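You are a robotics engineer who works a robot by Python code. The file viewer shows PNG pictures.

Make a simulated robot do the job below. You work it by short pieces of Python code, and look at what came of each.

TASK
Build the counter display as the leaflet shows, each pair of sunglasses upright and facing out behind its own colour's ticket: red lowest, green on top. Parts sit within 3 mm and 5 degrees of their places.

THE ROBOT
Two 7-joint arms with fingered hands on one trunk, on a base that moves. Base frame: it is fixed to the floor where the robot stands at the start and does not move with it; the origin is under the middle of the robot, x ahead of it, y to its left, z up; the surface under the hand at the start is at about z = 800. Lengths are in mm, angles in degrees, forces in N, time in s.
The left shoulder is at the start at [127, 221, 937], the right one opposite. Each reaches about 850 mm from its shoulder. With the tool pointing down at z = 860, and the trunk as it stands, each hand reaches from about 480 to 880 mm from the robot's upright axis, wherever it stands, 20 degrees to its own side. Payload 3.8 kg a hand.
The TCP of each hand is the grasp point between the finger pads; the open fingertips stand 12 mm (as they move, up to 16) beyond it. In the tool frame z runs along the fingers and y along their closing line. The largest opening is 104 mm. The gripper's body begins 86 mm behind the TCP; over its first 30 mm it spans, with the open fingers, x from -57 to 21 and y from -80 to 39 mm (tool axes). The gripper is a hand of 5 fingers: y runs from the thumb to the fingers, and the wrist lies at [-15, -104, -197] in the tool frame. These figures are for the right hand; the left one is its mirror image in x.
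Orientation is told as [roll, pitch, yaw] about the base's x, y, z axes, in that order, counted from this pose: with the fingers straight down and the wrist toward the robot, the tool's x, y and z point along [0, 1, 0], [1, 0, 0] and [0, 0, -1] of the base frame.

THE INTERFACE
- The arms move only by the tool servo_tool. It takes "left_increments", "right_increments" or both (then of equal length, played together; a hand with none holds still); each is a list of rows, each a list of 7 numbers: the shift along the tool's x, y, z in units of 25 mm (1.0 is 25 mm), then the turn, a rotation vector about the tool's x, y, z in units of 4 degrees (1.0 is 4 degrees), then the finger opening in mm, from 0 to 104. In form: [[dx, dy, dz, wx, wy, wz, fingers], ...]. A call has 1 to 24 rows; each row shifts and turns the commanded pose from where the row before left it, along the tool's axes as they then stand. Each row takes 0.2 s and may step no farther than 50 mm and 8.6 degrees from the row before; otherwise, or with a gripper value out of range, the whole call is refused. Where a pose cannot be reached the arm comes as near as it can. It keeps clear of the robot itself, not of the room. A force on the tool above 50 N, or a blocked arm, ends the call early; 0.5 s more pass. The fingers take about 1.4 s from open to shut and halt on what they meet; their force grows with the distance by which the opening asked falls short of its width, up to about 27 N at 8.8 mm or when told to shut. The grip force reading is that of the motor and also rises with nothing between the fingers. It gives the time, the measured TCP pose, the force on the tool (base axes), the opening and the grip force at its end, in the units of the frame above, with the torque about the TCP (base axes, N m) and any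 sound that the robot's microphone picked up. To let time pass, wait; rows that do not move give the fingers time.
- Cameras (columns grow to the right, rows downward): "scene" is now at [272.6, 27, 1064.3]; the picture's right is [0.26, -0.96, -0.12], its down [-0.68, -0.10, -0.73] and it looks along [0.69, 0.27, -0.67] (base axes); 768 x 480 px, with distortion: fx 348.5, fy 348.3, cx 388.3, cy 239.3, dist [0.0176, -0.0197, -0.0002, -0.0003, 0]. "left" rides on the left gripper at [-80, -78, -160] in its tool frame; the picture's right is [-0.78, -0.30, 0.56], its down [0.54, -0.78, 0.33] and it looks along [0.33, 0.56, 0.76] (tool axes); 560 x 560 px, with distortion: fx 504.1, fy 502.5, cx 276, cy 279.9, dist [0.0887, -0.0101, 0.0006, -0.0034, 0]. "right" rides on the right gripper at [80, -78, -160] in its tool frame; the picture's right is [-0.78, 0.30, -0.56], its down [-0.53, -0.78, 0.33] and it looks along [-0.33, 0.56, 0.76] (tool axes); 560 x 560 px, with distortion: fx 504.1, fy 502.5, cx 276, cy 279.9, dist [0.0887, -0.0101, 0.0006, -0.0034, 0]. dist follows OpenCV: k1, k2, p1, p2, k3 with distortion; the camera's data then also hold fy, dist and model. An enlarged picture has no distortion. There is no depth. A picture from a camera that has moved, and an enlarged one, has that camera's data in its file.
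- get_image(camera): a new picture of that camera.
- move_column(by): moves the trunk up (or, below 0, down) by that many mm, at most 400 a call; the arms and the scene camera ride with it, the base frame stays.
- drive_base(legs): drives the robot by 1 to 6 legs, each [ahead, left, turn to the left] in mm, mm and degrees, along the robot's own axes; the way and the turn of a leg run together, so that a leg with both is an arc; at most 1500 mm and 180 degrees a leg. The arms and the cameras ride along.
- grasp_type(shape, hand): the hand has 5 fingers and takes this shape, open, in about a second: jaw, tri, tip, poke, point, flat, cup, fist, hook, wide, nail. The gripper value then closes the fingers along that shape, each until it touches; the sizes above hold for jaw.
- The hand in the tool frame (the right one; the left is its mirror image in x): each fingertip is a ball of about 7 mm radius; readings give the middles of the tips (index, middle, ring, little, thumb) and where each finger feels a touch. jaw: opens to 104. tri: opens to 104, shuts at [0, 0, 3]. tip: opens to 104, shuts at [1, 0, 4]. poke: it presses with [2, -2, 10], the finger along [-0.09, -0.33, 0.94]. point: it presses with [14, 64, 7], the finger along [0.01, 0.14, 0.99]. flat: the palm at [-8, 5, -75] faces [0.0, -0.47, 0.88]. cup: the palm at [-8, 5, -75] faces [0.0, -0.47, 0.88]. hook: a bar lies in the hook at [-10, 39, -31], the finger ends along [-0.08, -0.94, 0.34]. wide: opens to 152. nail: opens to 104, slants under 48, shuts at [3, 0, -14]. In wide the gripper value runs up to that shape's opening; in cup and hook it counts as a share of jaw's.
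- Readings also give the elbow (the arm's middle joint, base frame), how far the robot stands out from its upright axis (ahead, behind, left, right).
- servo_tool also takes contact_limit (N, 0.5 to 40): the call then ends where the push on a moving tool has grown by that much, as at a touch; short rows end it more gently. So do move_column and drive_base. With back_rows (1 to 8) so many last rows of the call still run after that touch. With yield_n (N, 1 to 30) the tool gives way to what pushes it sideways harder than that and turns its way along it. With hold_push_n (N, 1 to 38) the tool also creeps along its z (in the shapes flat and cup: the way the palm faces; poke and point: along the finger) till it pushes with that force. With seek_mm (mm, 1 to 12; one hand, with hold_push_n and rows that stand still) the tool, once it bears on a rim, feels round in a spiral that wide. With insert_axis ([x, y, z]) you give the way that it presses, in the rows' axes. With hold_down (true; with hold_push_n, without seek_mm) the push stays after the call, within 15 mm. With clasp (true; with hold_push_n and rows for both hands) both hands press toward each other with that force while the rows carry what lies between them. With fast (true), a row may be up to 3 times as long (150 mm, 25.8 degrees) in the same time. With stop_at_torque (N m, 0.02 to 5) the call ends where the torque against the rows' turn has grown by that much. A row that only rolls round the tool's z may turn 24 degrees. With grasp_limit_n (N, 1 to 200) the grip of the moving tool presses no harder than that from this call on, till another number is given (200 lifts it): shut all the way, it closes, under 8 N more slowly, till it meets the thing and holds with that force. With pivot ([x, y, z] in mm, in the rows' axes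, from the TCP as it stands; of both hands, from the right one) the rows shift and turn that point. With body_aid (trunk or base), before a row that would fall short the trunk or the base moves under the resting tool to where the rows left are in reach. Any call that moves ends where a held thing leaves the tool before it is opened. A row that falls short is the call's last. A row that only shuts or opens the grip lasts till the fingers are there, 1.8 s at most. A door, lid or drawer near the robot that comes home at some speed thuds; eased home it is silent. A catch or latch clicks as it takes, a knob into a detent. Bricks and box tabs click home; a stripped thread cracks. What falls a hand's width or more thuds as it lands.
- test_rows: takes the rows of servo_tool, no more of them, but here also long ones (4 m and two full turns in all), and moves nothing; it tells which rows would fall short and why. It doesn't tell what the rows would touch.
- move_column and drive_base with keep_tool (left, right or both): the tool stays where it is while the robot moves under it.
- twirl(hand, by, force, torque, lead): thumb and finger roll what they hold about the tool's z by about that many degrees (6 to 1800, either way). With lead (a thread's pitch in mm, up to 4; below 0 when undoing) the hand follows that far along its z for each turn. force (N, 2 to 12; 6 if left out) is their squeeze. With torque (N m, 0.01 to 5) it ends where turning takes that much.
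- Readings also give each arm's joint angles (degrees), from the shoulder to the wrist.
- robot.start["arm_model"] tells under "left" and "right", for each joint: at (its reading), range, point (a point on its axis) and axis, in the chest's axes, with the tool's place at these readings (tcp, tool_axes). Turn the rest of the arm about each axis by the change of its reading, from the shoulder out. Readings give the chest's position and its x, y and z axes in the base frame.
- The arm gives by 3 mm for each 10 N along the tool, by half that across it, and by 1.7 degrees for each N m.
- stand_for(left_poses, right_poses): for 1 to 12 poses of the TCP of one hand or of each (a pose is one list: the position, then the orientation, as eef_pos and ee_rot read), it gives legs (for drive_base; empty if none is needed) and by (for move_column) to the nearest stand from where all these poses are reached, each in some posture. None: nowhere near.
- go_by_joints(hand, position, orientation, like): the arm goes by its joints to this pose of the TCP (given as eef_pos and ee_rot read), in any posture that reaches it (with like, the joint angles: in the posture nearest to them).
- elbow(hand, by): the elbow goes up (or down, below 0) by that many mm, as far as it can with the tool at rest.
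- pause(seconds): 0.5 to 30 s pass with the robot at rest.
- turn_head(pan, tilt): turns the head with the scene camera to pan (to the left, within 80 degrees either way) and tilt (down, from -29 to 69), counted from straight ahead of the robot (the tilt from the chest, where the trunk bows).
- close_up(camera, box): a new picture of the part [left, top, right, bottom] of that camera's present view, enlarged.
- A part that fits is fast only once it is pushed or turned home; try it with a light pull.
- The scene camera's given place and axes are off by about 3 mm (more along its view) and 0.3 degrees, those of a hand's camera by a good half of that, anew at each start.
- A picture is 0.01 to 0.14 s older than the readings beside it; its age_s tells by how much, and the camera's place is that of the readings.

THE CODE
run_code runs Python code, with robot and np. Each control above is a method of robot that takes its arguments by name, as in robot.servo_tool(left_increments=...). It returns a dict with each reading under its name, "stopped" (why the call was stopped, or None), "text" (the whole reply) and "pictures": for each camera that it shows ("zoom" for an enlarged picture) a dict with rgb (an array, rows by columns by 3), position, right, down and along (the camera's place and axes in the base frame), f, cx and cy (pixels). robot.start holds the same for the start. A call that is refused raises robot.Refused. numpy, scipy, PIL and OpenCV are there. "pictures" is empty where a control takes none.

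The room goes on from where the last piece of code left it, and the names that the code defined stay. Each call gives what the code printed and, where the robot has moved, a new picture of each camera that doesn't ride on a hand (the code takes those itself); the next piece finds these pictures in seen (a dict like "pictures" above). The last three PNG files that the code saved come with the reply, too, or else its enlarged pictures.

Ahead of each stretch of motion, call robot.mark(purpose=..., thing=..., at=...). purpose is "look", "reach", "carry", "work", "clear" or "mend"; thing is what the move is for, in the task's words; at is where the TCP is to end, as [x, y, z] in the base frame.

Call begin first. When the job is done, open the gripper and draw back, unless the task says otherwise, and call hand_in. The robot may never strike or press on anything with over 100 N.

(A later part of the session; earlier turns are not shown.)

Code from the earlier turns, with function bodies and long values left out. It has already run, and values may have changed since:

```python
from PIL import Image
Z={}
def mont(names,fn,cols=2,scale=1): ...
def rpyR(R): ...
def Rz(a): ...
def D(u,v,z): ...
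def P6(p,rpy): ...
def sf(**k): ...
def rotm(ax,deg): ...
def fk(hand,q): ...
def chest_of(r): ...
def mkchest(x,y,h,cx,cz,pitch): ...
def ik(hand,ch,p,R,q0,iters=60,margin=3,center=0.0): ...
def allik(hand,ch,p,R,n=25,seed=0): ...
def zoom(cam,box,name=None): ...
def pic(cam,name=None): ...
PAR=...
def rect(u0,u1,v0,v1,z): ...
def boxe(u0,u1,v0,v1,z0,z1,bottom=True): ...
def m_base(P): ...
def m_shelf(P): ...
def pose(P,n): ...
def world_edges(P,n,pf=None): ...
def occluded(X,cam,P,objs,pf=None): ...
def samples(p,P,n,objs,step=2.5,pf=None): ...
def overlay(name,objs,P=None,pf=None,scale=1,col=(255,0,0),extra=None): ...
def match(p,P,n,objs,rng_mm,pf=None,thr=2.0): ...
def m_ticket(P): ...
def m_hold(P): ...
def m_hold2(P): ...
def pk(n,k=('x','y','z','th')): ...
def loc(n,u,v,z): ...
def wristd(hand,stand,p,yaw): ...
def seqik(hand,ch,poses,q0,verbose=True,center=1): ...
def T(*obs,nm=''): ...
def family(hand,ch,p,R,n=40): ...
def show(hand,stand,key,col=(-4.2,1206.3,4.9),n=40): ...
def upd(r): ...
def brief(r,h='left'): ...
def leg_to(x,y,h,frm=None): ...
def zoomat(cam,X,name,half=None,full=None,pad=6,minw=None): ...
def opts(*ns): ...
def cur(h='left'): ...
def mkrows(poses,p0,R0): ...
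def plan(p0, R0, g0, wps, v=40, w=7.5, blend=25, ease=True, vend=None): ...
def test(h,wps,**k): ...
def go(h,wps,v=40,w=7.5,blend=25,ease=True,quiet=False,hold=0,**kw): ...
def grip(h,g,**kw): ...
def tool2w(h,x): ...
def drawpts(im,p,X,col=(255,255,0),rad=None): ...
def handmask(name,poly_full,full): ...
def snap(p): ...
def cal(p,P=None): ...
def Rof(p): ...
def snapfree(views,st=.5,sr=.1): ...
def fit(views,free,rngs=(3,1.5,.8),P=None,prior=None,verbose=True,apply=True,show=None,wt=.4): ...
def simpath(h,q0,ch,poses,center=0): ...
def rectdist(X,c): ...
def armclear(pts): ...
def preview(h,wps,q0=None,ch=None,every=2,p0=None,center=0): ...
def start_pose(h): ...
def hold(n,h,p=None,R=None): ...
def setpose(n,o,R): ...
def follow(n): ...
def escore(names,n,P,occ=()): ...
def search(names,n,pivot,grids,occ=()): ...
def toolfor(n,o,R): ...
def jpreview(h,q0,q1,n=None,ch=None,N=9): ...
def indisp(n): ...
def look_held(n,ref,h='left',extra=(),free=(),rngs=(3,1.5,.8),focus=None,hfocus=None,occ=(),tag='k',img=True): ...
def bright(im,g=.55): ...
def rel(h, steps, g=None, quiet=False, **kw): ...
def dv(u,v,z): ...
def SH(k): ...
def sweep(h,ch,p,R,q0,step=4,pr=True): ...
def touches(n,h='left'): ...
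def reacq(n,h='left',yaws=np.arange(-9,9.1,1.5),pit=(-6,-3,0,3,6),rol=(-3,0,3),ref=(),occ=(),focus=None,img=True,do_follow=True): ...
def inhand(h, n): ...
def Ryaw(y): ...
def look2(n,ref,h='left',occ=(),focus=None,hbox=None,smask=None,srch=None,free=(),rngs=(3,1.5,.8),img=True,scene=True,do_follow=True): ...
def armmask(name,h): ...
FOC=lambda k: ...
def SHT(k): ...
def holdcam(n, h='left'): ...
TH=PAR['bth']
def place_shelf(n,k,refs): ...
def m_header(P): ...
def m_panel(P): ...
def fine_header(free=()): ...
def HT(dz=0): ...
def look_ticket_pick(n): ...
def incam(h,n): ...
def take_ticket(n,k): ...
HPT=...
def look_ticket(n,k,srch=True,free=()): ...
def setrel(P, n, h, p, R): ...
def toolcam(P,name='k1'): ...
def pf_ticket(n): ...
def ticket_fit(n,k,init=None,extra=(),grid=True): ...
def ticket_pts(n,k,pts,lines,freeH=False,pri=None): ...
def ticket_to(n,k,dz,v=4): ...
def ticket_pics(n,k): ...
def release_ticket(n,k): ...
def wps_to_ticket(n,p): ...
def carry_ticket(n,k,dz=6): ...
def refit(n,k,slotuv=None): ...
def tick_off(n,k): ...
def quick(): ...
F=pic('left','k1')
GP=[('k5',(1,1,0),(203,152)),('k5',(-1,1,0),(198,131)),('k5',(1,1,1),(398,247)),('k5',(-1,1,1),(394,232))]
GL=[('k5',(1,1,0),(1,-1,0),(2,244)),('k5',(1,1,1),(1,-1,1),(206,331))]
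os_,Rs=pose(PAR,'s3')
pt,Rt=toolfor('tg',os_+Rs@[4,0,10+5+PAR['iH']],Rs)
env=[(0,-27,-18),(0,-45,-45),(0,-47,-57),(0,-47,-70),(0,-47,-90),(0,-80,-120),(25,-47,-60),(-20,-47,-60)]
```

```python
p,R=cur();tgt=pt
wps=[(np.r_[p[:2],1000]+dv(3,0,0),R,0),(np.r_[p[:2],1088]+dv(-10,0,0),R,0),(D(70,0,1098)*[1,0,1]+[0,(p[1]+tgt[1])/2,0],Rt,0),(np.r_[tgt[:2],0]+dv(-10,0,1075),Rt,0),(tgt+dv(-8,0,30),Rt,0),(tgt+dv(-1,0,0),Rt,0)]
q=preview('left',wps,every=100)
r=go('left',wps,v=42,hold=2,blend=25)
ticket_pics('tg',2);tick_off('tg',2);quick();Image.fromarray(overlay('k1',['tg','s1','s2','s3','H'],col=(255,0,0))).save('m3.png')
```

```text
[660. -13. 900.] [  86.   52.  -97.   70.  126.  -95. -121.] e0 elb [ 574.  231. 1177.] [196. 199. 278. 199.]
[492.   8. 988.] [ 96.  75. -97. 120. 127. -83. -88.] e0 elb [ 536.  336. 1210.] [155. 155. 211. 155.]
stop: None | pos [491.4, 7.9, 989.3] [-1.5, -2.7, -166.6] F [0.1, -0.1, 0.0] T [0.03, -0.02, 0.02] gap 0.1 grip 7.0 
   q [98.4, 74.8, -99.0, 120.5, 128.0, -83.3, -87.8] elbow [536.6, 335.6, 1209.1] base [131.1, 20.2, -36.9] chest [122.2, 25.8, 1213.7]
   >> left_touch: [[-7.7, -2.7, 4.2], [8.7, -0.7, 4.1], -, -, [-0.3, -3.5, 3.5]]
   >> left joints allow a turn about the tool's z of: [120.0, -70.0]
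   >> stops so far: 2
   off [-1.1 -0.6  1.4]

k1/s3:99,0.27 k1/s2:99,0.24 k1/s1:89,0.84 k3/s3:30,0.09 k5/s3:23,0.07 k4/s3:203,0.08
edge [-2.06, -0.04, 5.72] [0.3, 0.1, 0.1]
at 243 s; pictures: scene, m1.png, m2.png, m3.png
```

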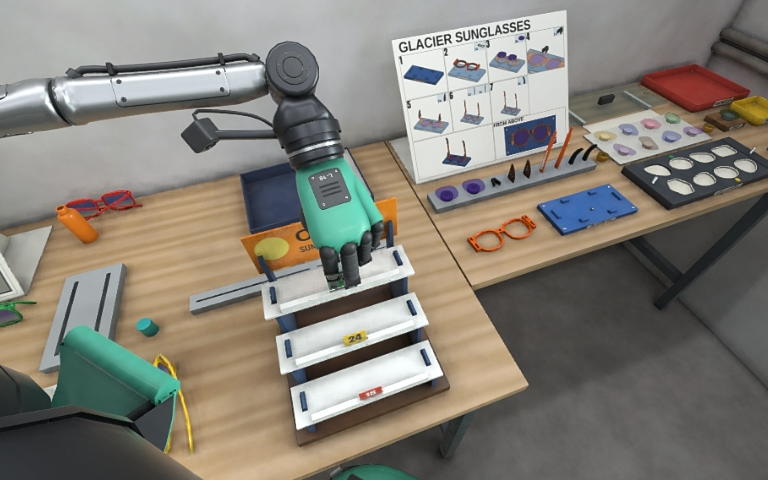

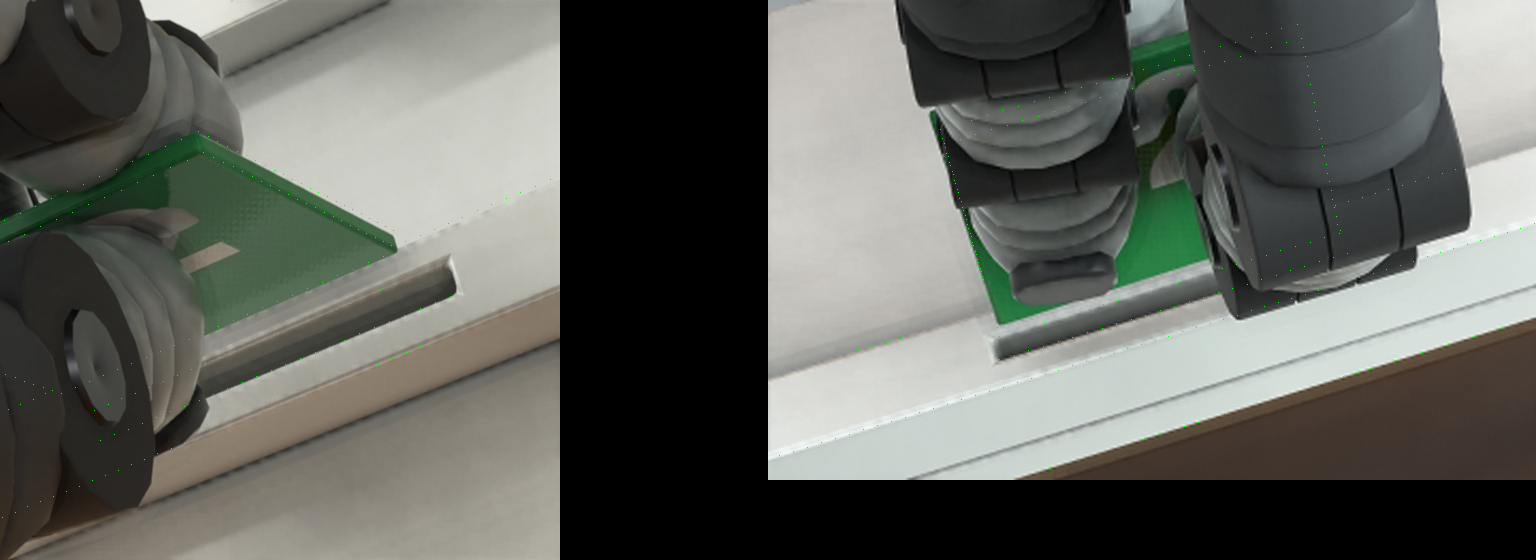

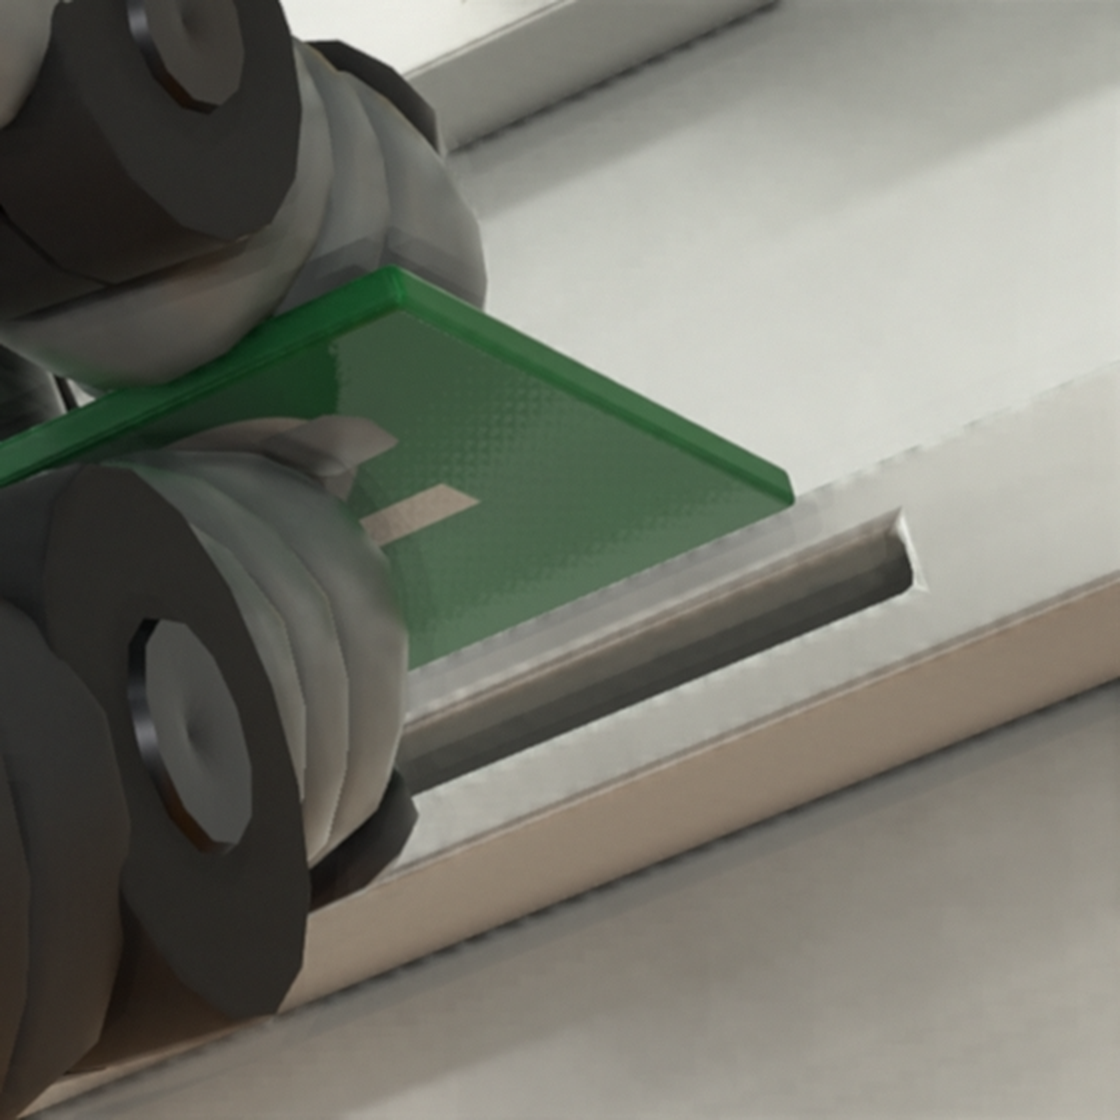

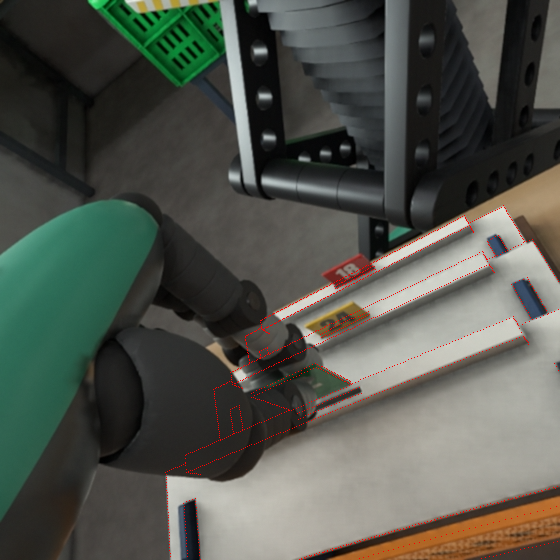

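```python
GP=[('k5',(1,1,0),(202,154)),('k5',(-1,1,0),(197,133)),('k5',(1,1,1),(398,251)),('k5',(-1,1,1),(394,236))];GL=[('k5',(1,1,0),(1,-1,0),(2,244)),('k5',(1,1,1),(1,-1,1),(206,335))]
b,e=ticket_pts('tg',2,GP+[('k6',(-1,1,1),(232,325)),('k6',(1,1,0),(161,112))],GL+[('k6',(-1,1,1),(-1,-1,1),(440,259)),('k6',(1,1,0),(1,-1,0),(400,37))],pri=dict(wx=(0,2),wy=(-2.5,2),wd=(4.8,1.5),wro=(0,4),wpi=(-4,10),wth=(0,10),iH=(28.5,1.5)))
S3=lambda X:np.round(Rz(-TH)@(X-loc('s3',4,0,10)),2).tolist()
for a,b_ in [((394,236),(232,325)),((452,253),(228,365)),((465,295),(220,333))]: print(S3(T(('k5',a),('k6',b_))))
Image.fromarray(Z['k6']['rgb'][250:420,150:350]).resize((1200,1020),Image.LANCZOS).save('m1.png')
```

```text
wx=1.22(0.06) wy=-3.34(0.08) wd=6.34(0.09) wro=-1.55(0.19) wpi=-2.07(0.19) wth=-5.60(0.35) [ 0.8  0.9  0.4  0.9 -1.8  0.7 -2.8 -1.7 -3.5 -1.1  0.6  2.3  1.6 -0.6  1.8 -2.4  0.6 -0.4  1.  -0.4  0.2 -0.6]
lower edge from slot mouth [-1.39, 0.03, 7.04] angles [-0.5, 0.5, 0.5]
 [490.3  21.9 962.3] [array([-2.2,  1.6]), array([-1.9,  1.6])]
[-2.15, 14.72, 6.23]
 [490.6  23.4 956. ] [array([-3.7,  2.8]), array([-3.2,  2.6])]
[-1.7, 16.16, -0.14]
 [493.9  23.8 956. ] [array([-4.3,  3.2]), array([-3.6,  3. ])]
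[1.64, 16.13, -0.12]
at 243 s; pictures: m1.png
```

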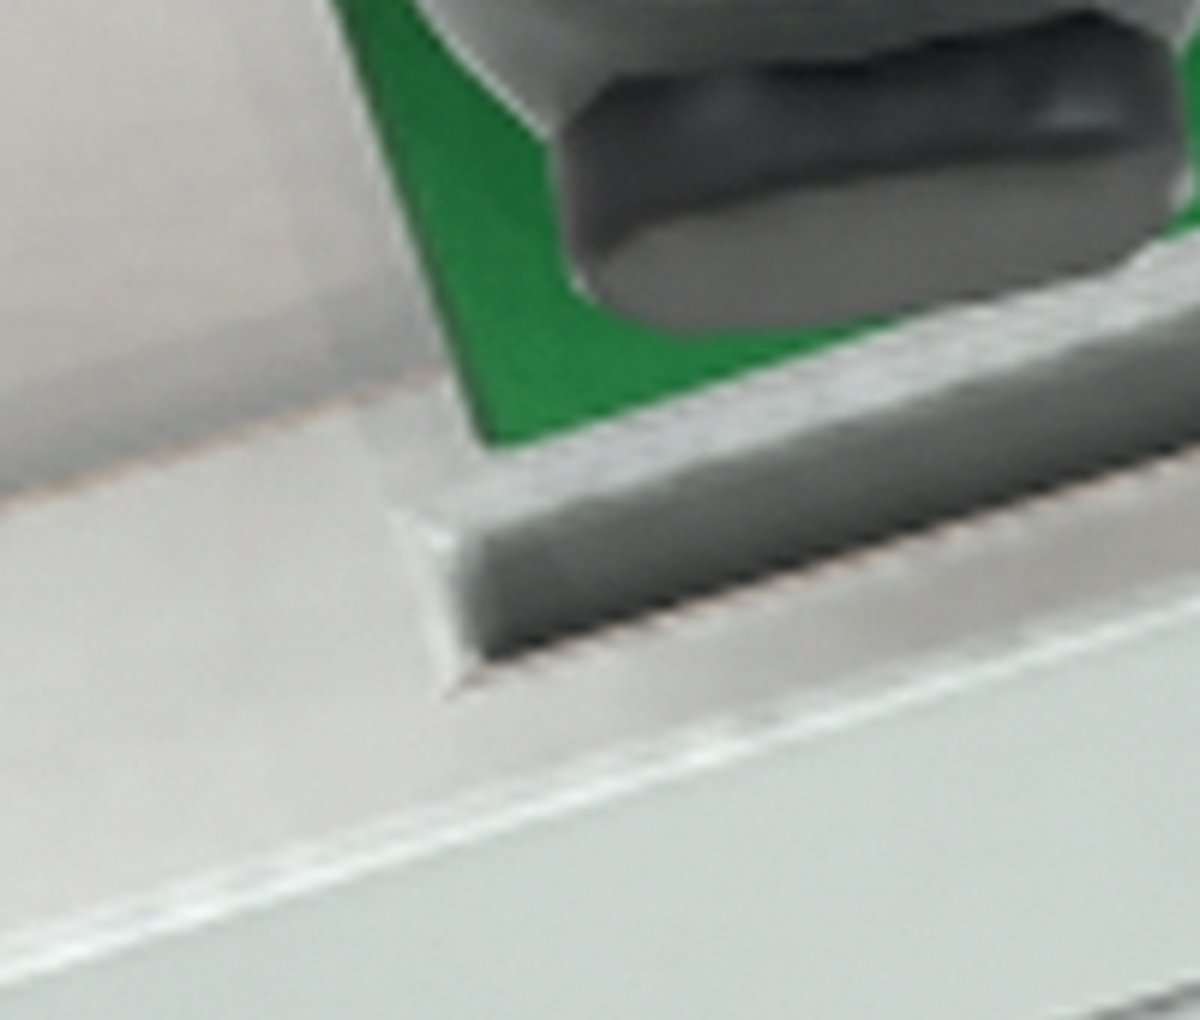

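```python
r=rel('left',[dv(.8,.2,-1.2),dv(.5,.2,-1.8),dv(0,0,-1.3),dv(0,0,-.5),dv(0,0,0),dv(0,0,0)],contact_limit=3.5)
ticket_pics('tg',2);tick_off('tg',2);quick()
Image.fromarray(Z['k6']['rgb'][250:420,150:350]).resize((1200,1020),Image.LANCZOS).save('m3.png')
```

```text
stop: None | pos [493.6, 8.0, 983.2] [-1.5, -2.7, -166.6] F [0.0, 0.2, 0.0] T [0.02, -0.01, 0.02] gap 0.1 grip 7.1 
   q [97.7, 74.8, -99.3, 120.1, 127.5, -83.0, -88.5] elbow [537.7, 334.0, 1209.9] base [131.1, 20.2, -36.9] chest [122.2, 25.8, 1213.6]
   >> left_touch: [[-8.1, -1.6, 3.6], [9.3, -0.7, 3.2], -, -, [-1.1, -3.4, 2.9]]
   >> left joints allow a turn about the tool's z of: [120.0, -70.0]
   >> stops so far: 2
   moved [ 2.2 -0.2 -6.1]

k1/s3:99,0.20 k1/s2:101,0.22 k1/s1:92,0.92 k3/s3:21,0.09 k5/s3:14,0.13 k4/s3:198,0.07
edge [0.54, 0.51, 1.22] [-0.5, 0.5, 0.5]
at 245 s; pictures: scene, m1.png, m2.png, m3.png
```

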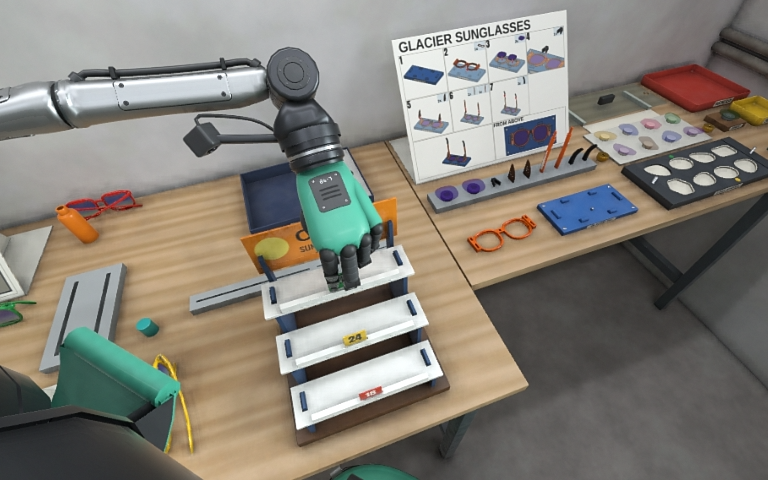

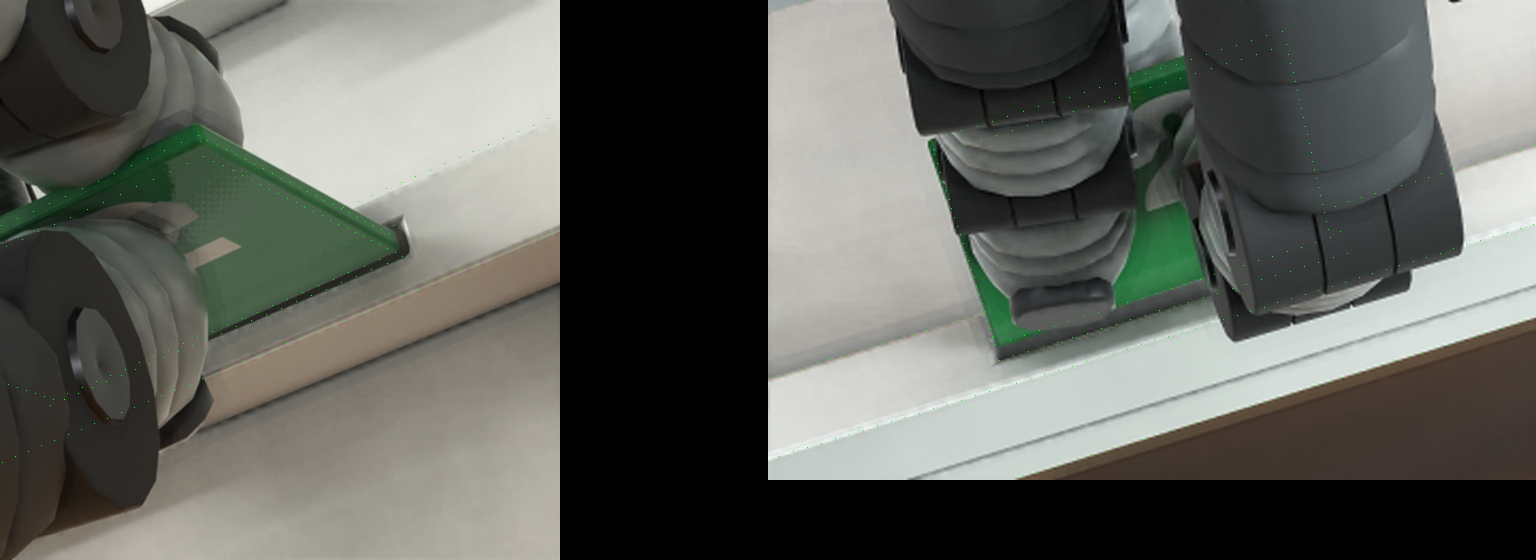

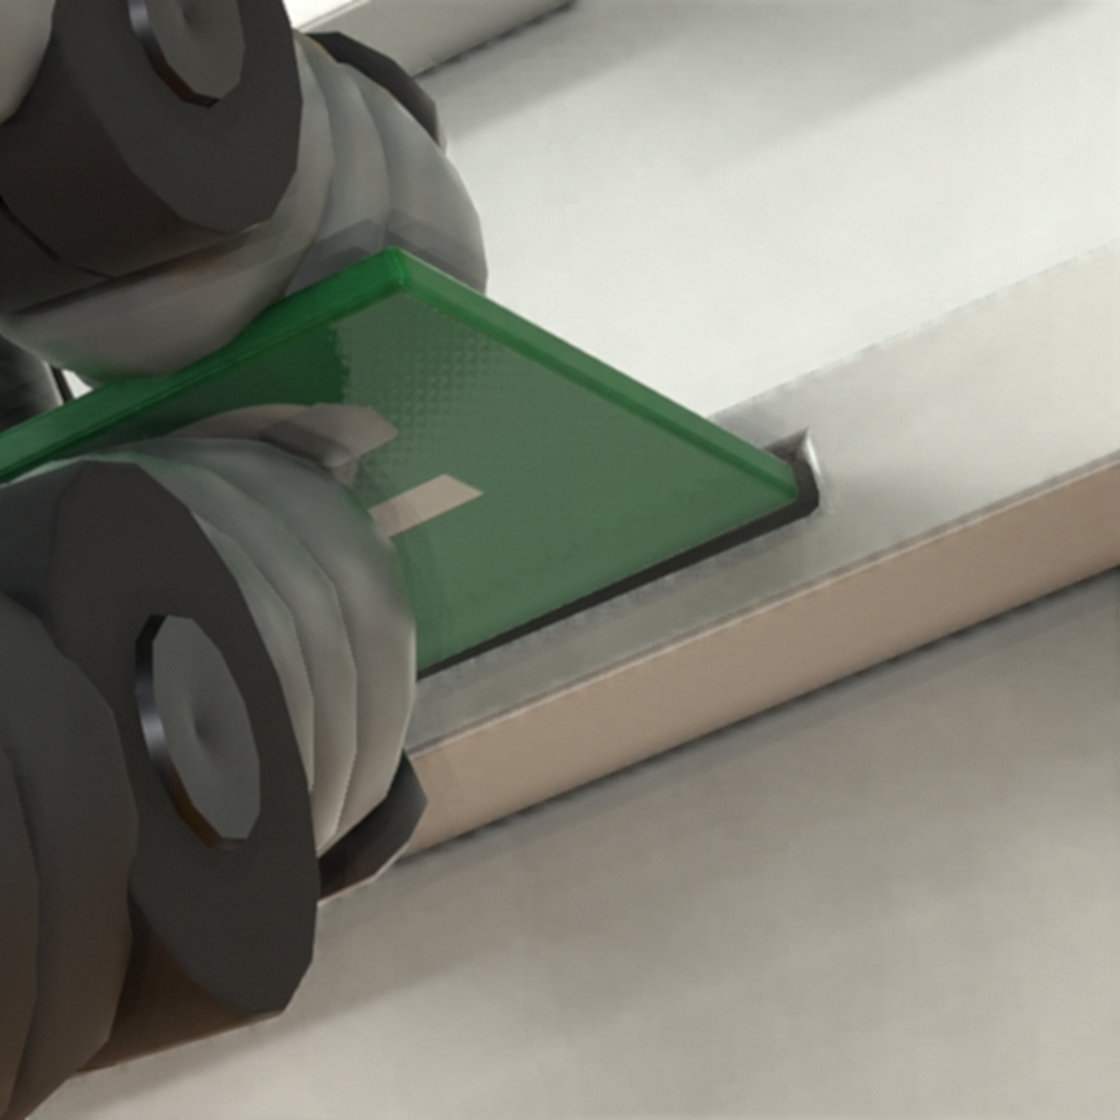

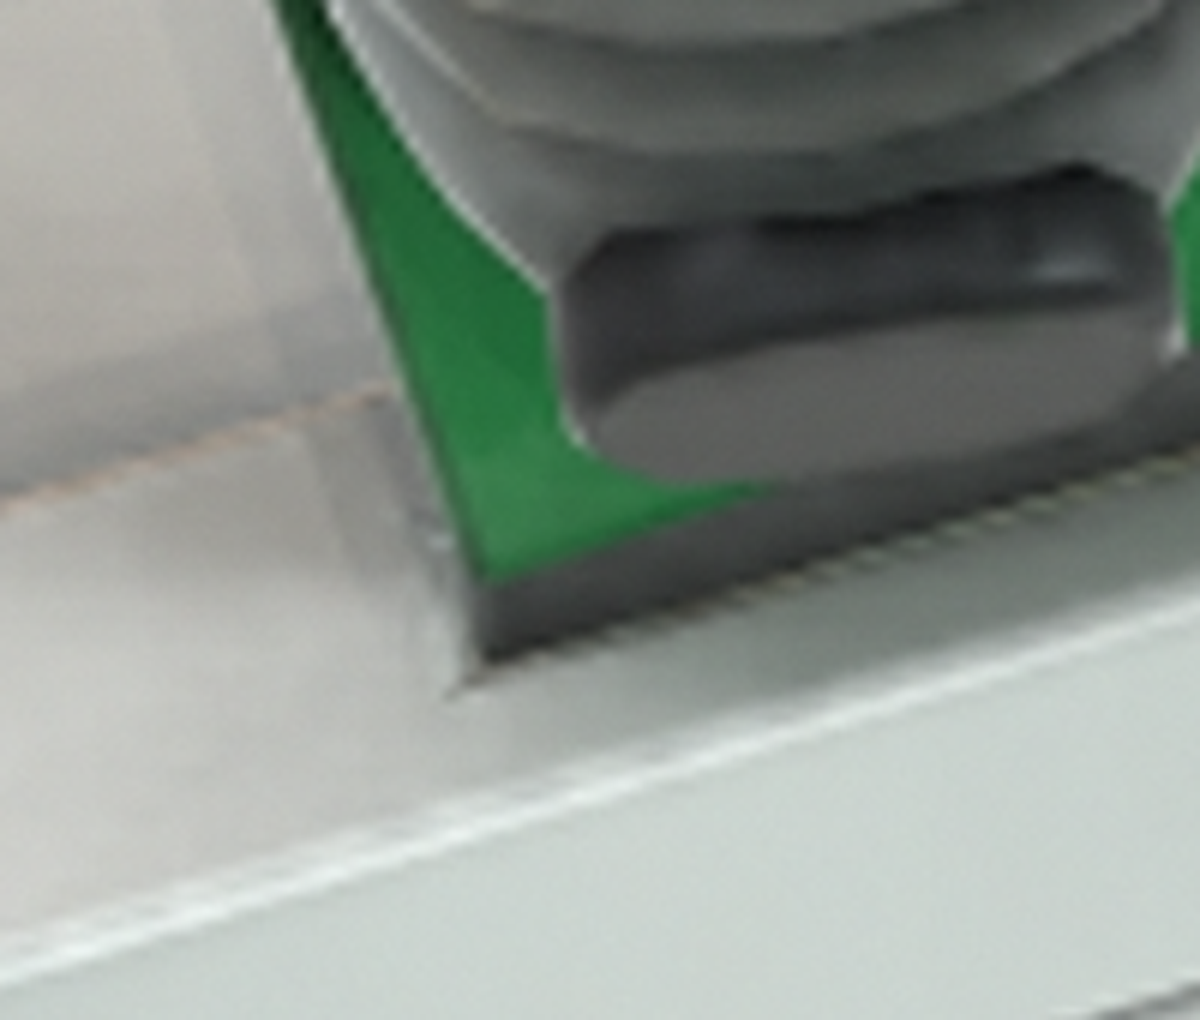

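```python
for a,b_ in [((394.5,231),(231.5,347)),((404,214),(224.2,365.8)),((415,257),(216,335)),((196,124),(160,141))]: print(S3(T(('k5',a),('k6',b_))))
GP=[('k5',(1,1,0),(202,146)),('k5',(-1,1,0),(196,124)),('k5',(1,1,1),(399,247)),('k5',(-1,1,1),(395,231))];GL=[('k5',(1,1,0),(1,-1,0),(2,238)),('k5',(1,1,1),(1,-1,1),(210,334))]
b,e=ticket_pts('tg',2,GP+[('k6',(-1,1,1),(231.5,347))],GL+[('k6',(-1,1,1),(-1,-1,1),(430,277)),('k6',(1,1,0),(1,-1,0),(400,60))],pri=dict(wx=(0,2),wy=(-2.5,2),wd=(6,1.5),wro=(0,4),wpi=(-4,10),wth=(0,10),iH=(28.5,1.5)))
```

```text
[491.9  22.8 956.7] [array([-3.1,  2.3]), array([-2.6,  2.2])]
[-0.47, 15.36, 0.56]
 [490.6  23.6 956.1] [array([-2.1,  1.6]), array([-1.7,  1.4])]
[-1.64, 16.3, -0.04]
 [493.9  23.9 956. ] [array([-1.5,  1.1]), array([-1.2,  1. ])]
[1.67, 16.22, -0.05]
 [492.3  23.5 987.4] [array([-4.,  3.]), array([-3.1,  2.7])]
[0.04, 16.04, 31.28]
wx=1.05(0.07) wy=-3.24(0.08) wd=6.38(0.12) wro=-1.80(0.21) wpi=-2.91(0.21) wth=-3.79(0.38) [ 0.8 -0.7  0.7  0.2 -2.1  0.8 -3.4 -0.8 -3.3 -0.1  2.7  0.4  0.6 -3.1  0.5 -0.4  0.3 -0.5  0.1 -0.4]
lower edge from slot mouth [0.77, 0.62, 1.28] angles [-0.7, -0.4, 2.3]
at 245 s; pictures: none, as the robot has not moved
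```

```python
b,e=ticket_pts('tg',2,GP+[('k6',(-1,1,1),(231.5,347)),('k6',(1,1,0),(160,141))],GL+[('k6',(-1,1,1),(-1,-1,1),(430,277)),('k6',(1,1,0),(1,-1,0),(400,60))],freeH=True,pri=dict(wx=(0,2),wy=(-2.5,2),wd=(6,1.5),wro=(0,4),wpi=(-4,10),wth=(0,10),iH=(29.5,1.5)))
mont([overlay('k5',['tg','s3'],col=(255,0,0)),overlay('k6',['tg','s3'],col=(255,0,0))],'m1.png')
Image.fromarray(Z['k6']['rgb'][200:400,300:500]).resize((1000,1000),Image.LANCZOS).save('m3.png')
```

```text
wx=0.98(0.06) wy=-3.28(0.08) wd=7.03(0.12) wro=-2.07(0.20) wpi=-2.54(0.18) wth=-4.34(0.35) iH=29.50(0.17) [-0.4 -0.6 -0.4  0.1 -1.   1.9 -2.3  0.2 -2.5  1.3 -1.1  0.4  1.2  0.4 -1.2 -0.3  0.5 -0.4  0.7 -0.5  0.1 -0.4 -0. ]
lower edge from slot mouth [0.66, 0.57, 0.96] angles [-1.0, 0.0, 1.8]
at 245 s; pictures: m1.png, m3.png
```

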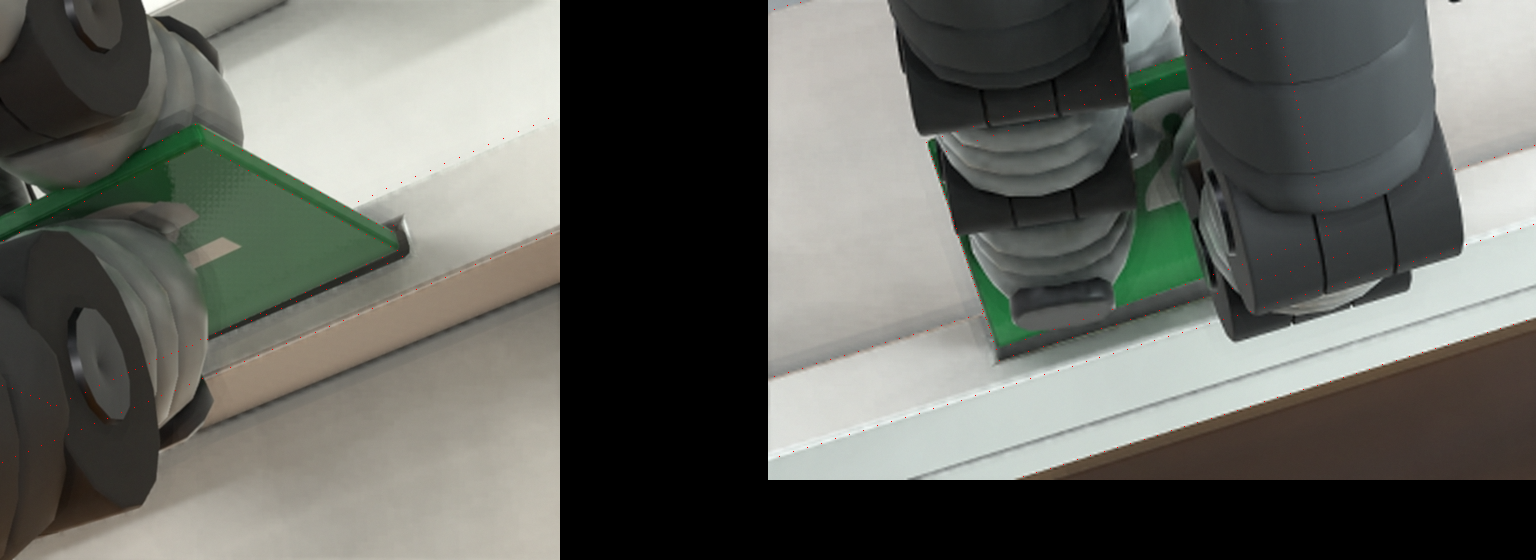

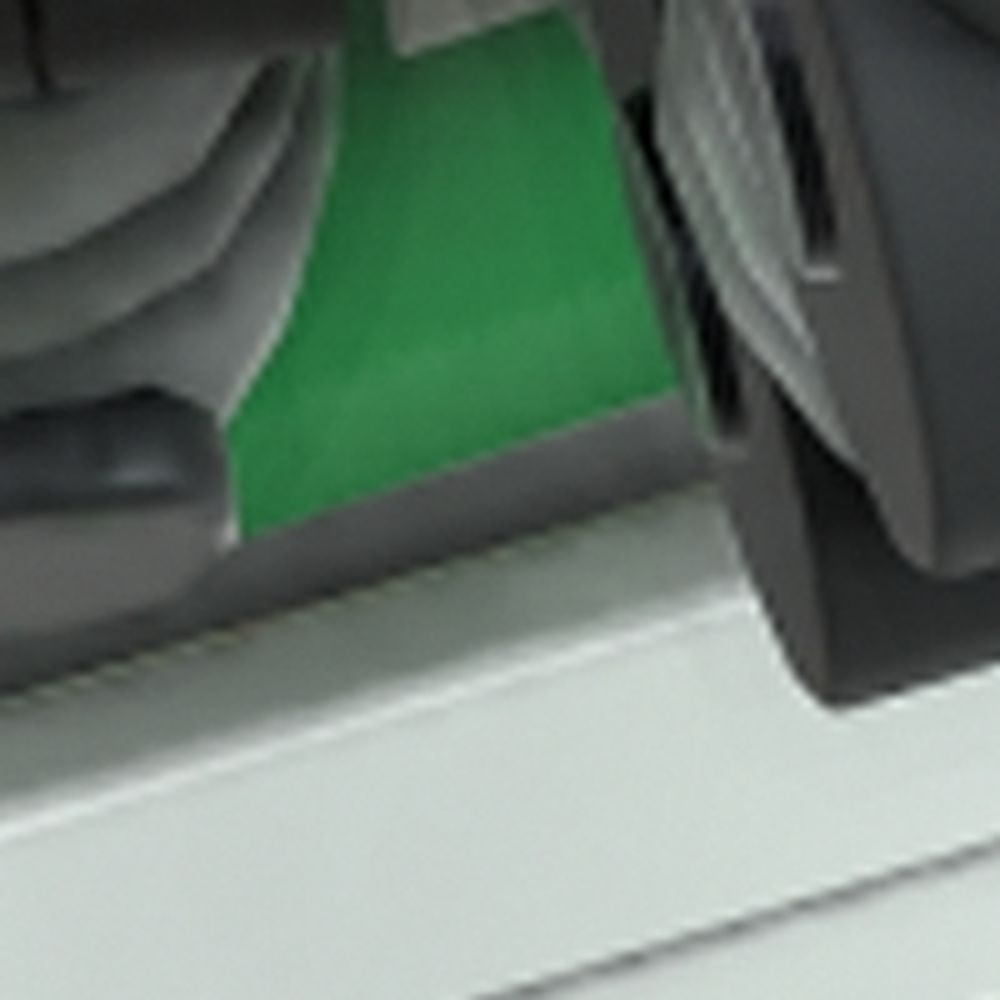

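```python
p,R=cur();steps=[dv(-.5,-.3,0),dv(-.1,0,-.4),dv(0,0,-.7),dv(0,0,-1),dv(0,0,-1.3),dv(0,0,-1.5),dv(0,0,-1.5),dv(0,0,-1.4),dv(0,0,-1.2),dv(0,0,-1),dv(0,0,-.6),dv(0,0,0)]
rows=[[float(x) for x in np.r_[R.T@s/25,(R.T@np.array([0,0,-1.5/4]) if i==0 else np.zeros(3)),0]] for i,s in enumerate(steps)]
r=upd(robot.servo_tool(left_increments=rows,contact_limit=4));brief(r);print(Rz(-TH)@(cur()[0]-p))
ticket_pics('tg',2);tick_off('tg',2);quick()
```

```text
stop: stopped in row 6 (left hand): the force on the tool changed by as much as was asked; the commanded pose now lies on the row's line, as far along as the tool got | pos [493.6, 9.3, 981.6] [-1.3, -2.8, -168.4] F [-0.1, -0.3, 1.8] T [0.01, -0.02, 0.01] gap 0.1 grip 7.0 
   q [97.3, 74.0, -99.1, 119.8, 127.4, -83.7, -89.6] elbow [539.2, 329.6, 1207.5] base [131.2, 20.2, -36.9] chest [122.1, 25.8, 1213.6]
   >> left_touch: [[-7.6, -1.9, 4.0], [8.7, 0.0, 2.9], -, -, [-1.2, -3.6, 3.1]]
   >> left joints allow a turn about the tool's z of: [120.0, -70.0]
   >> stops so far: 2
   >> stopped in row 6 (left hand): the force on the tool changed by as much as was asked; the commanded pose now lies on the row's line, as far along as the tool got
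[ 0.2  1.3 -1.6]

k1/s3:76,0.24 k1/s2:100,0.26 k1/s1:97,0.82 k3/s3:18,0.17 k5/s3:7,0.04 k4/s3:196,0.07
edge [0.78, 0.16, 1.42] [-1.0, -0.1, -0.0]
at 246 s; pictures: scene, m1.png, m2.png
```

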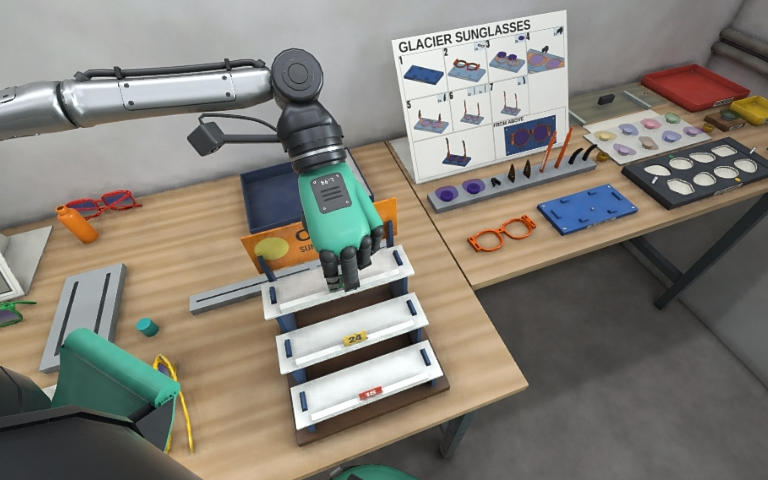

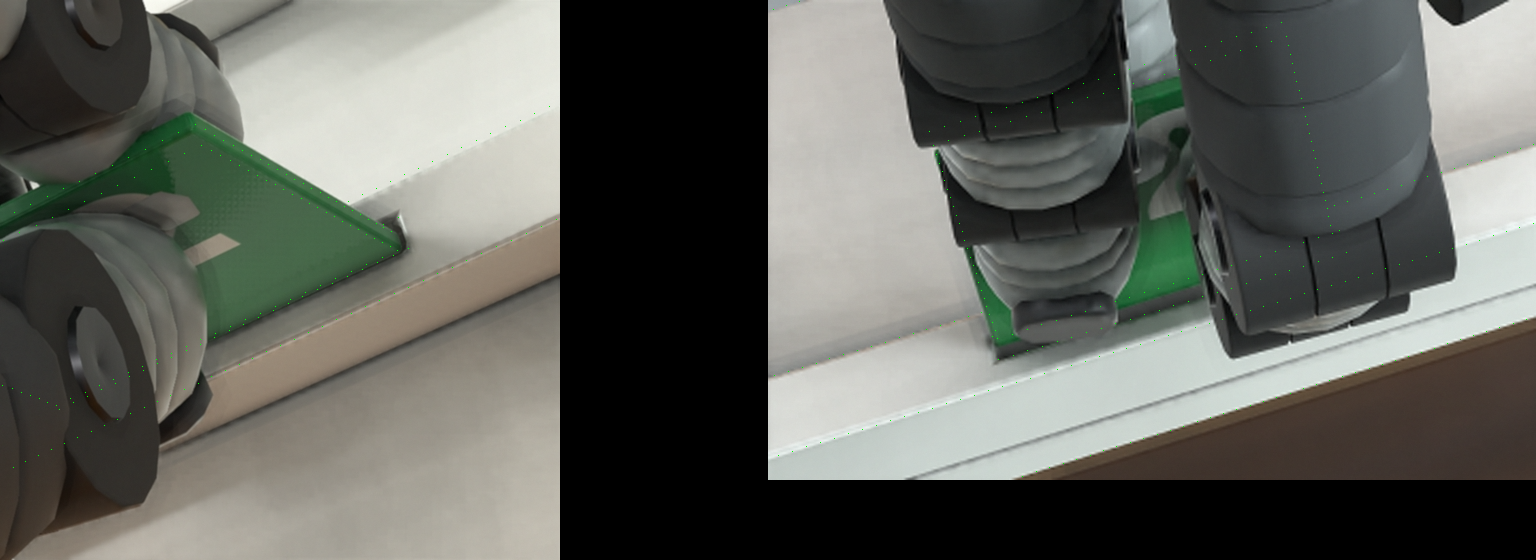

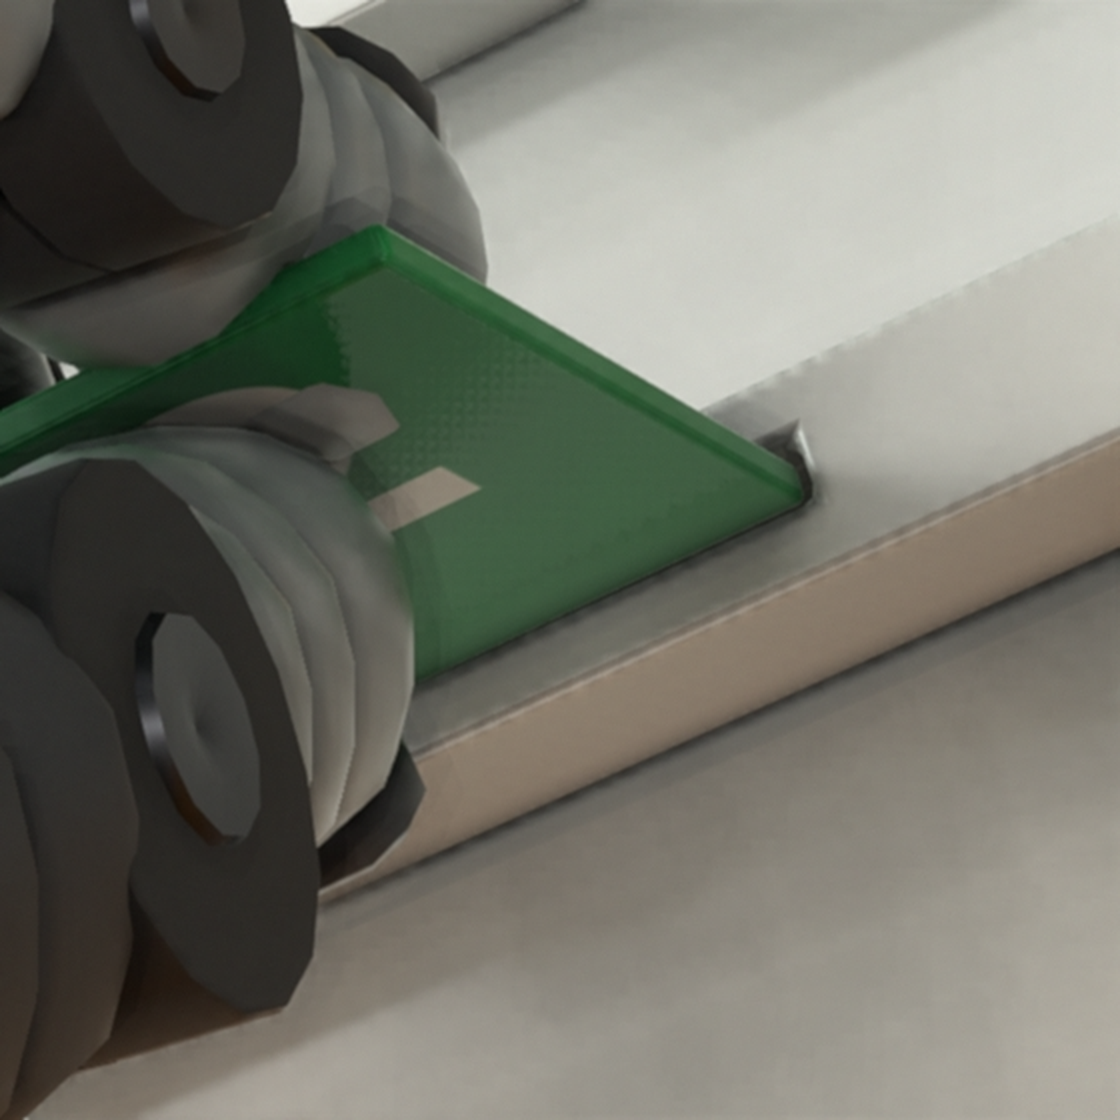

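```python
r=rel('left',[dv(-.3,0,.7),dv(-.6,-.1,0),dv(0,0,0),dv(0,0,0)])
ticket_pics('tg',2);quick()
Image.fromarray(Z['k6']['rgb'][230:400,190:490]).resize((1200,680),Image.LANCZOS).save('m3.png')
```

```text
stop: None | pos [492.2, 6.9, 981.7] [-1.3, -2.8, -168.4] F [0.0, -0.3, 1.5] T [-0.01, -0.01, 0.0] gap 0.1 grip 7.0 
   q [97.3, 73.8, -99.0, 119.7, 127.4, -83.7, -89.5] elbow [537.6, 334.0, 1206.8] base [131.1, 20.2, -36.9] chest [122.2, 25.9, 1213.6]
   >> left_touch: [[-7.8, -2.1, 4.2], [8.7, 0.0, 3.0], -, -, [-0.9, -2.4, 3.3]]
   >> left joints allow a turn about the tool's z of: [120.0, -70.0]
   >> stops so far: 2
   moved [-1.7 -2.2  0.1]

k1/s3:93,0.11 k1/s2:100,0.27 k1/s1:92,0.94 k3/s3:20,0.20 k5/s3:12,0.22 k4/s3:194,0.06
at 247 s; pictures: scene, m1.png, m2.png, m3.png
```

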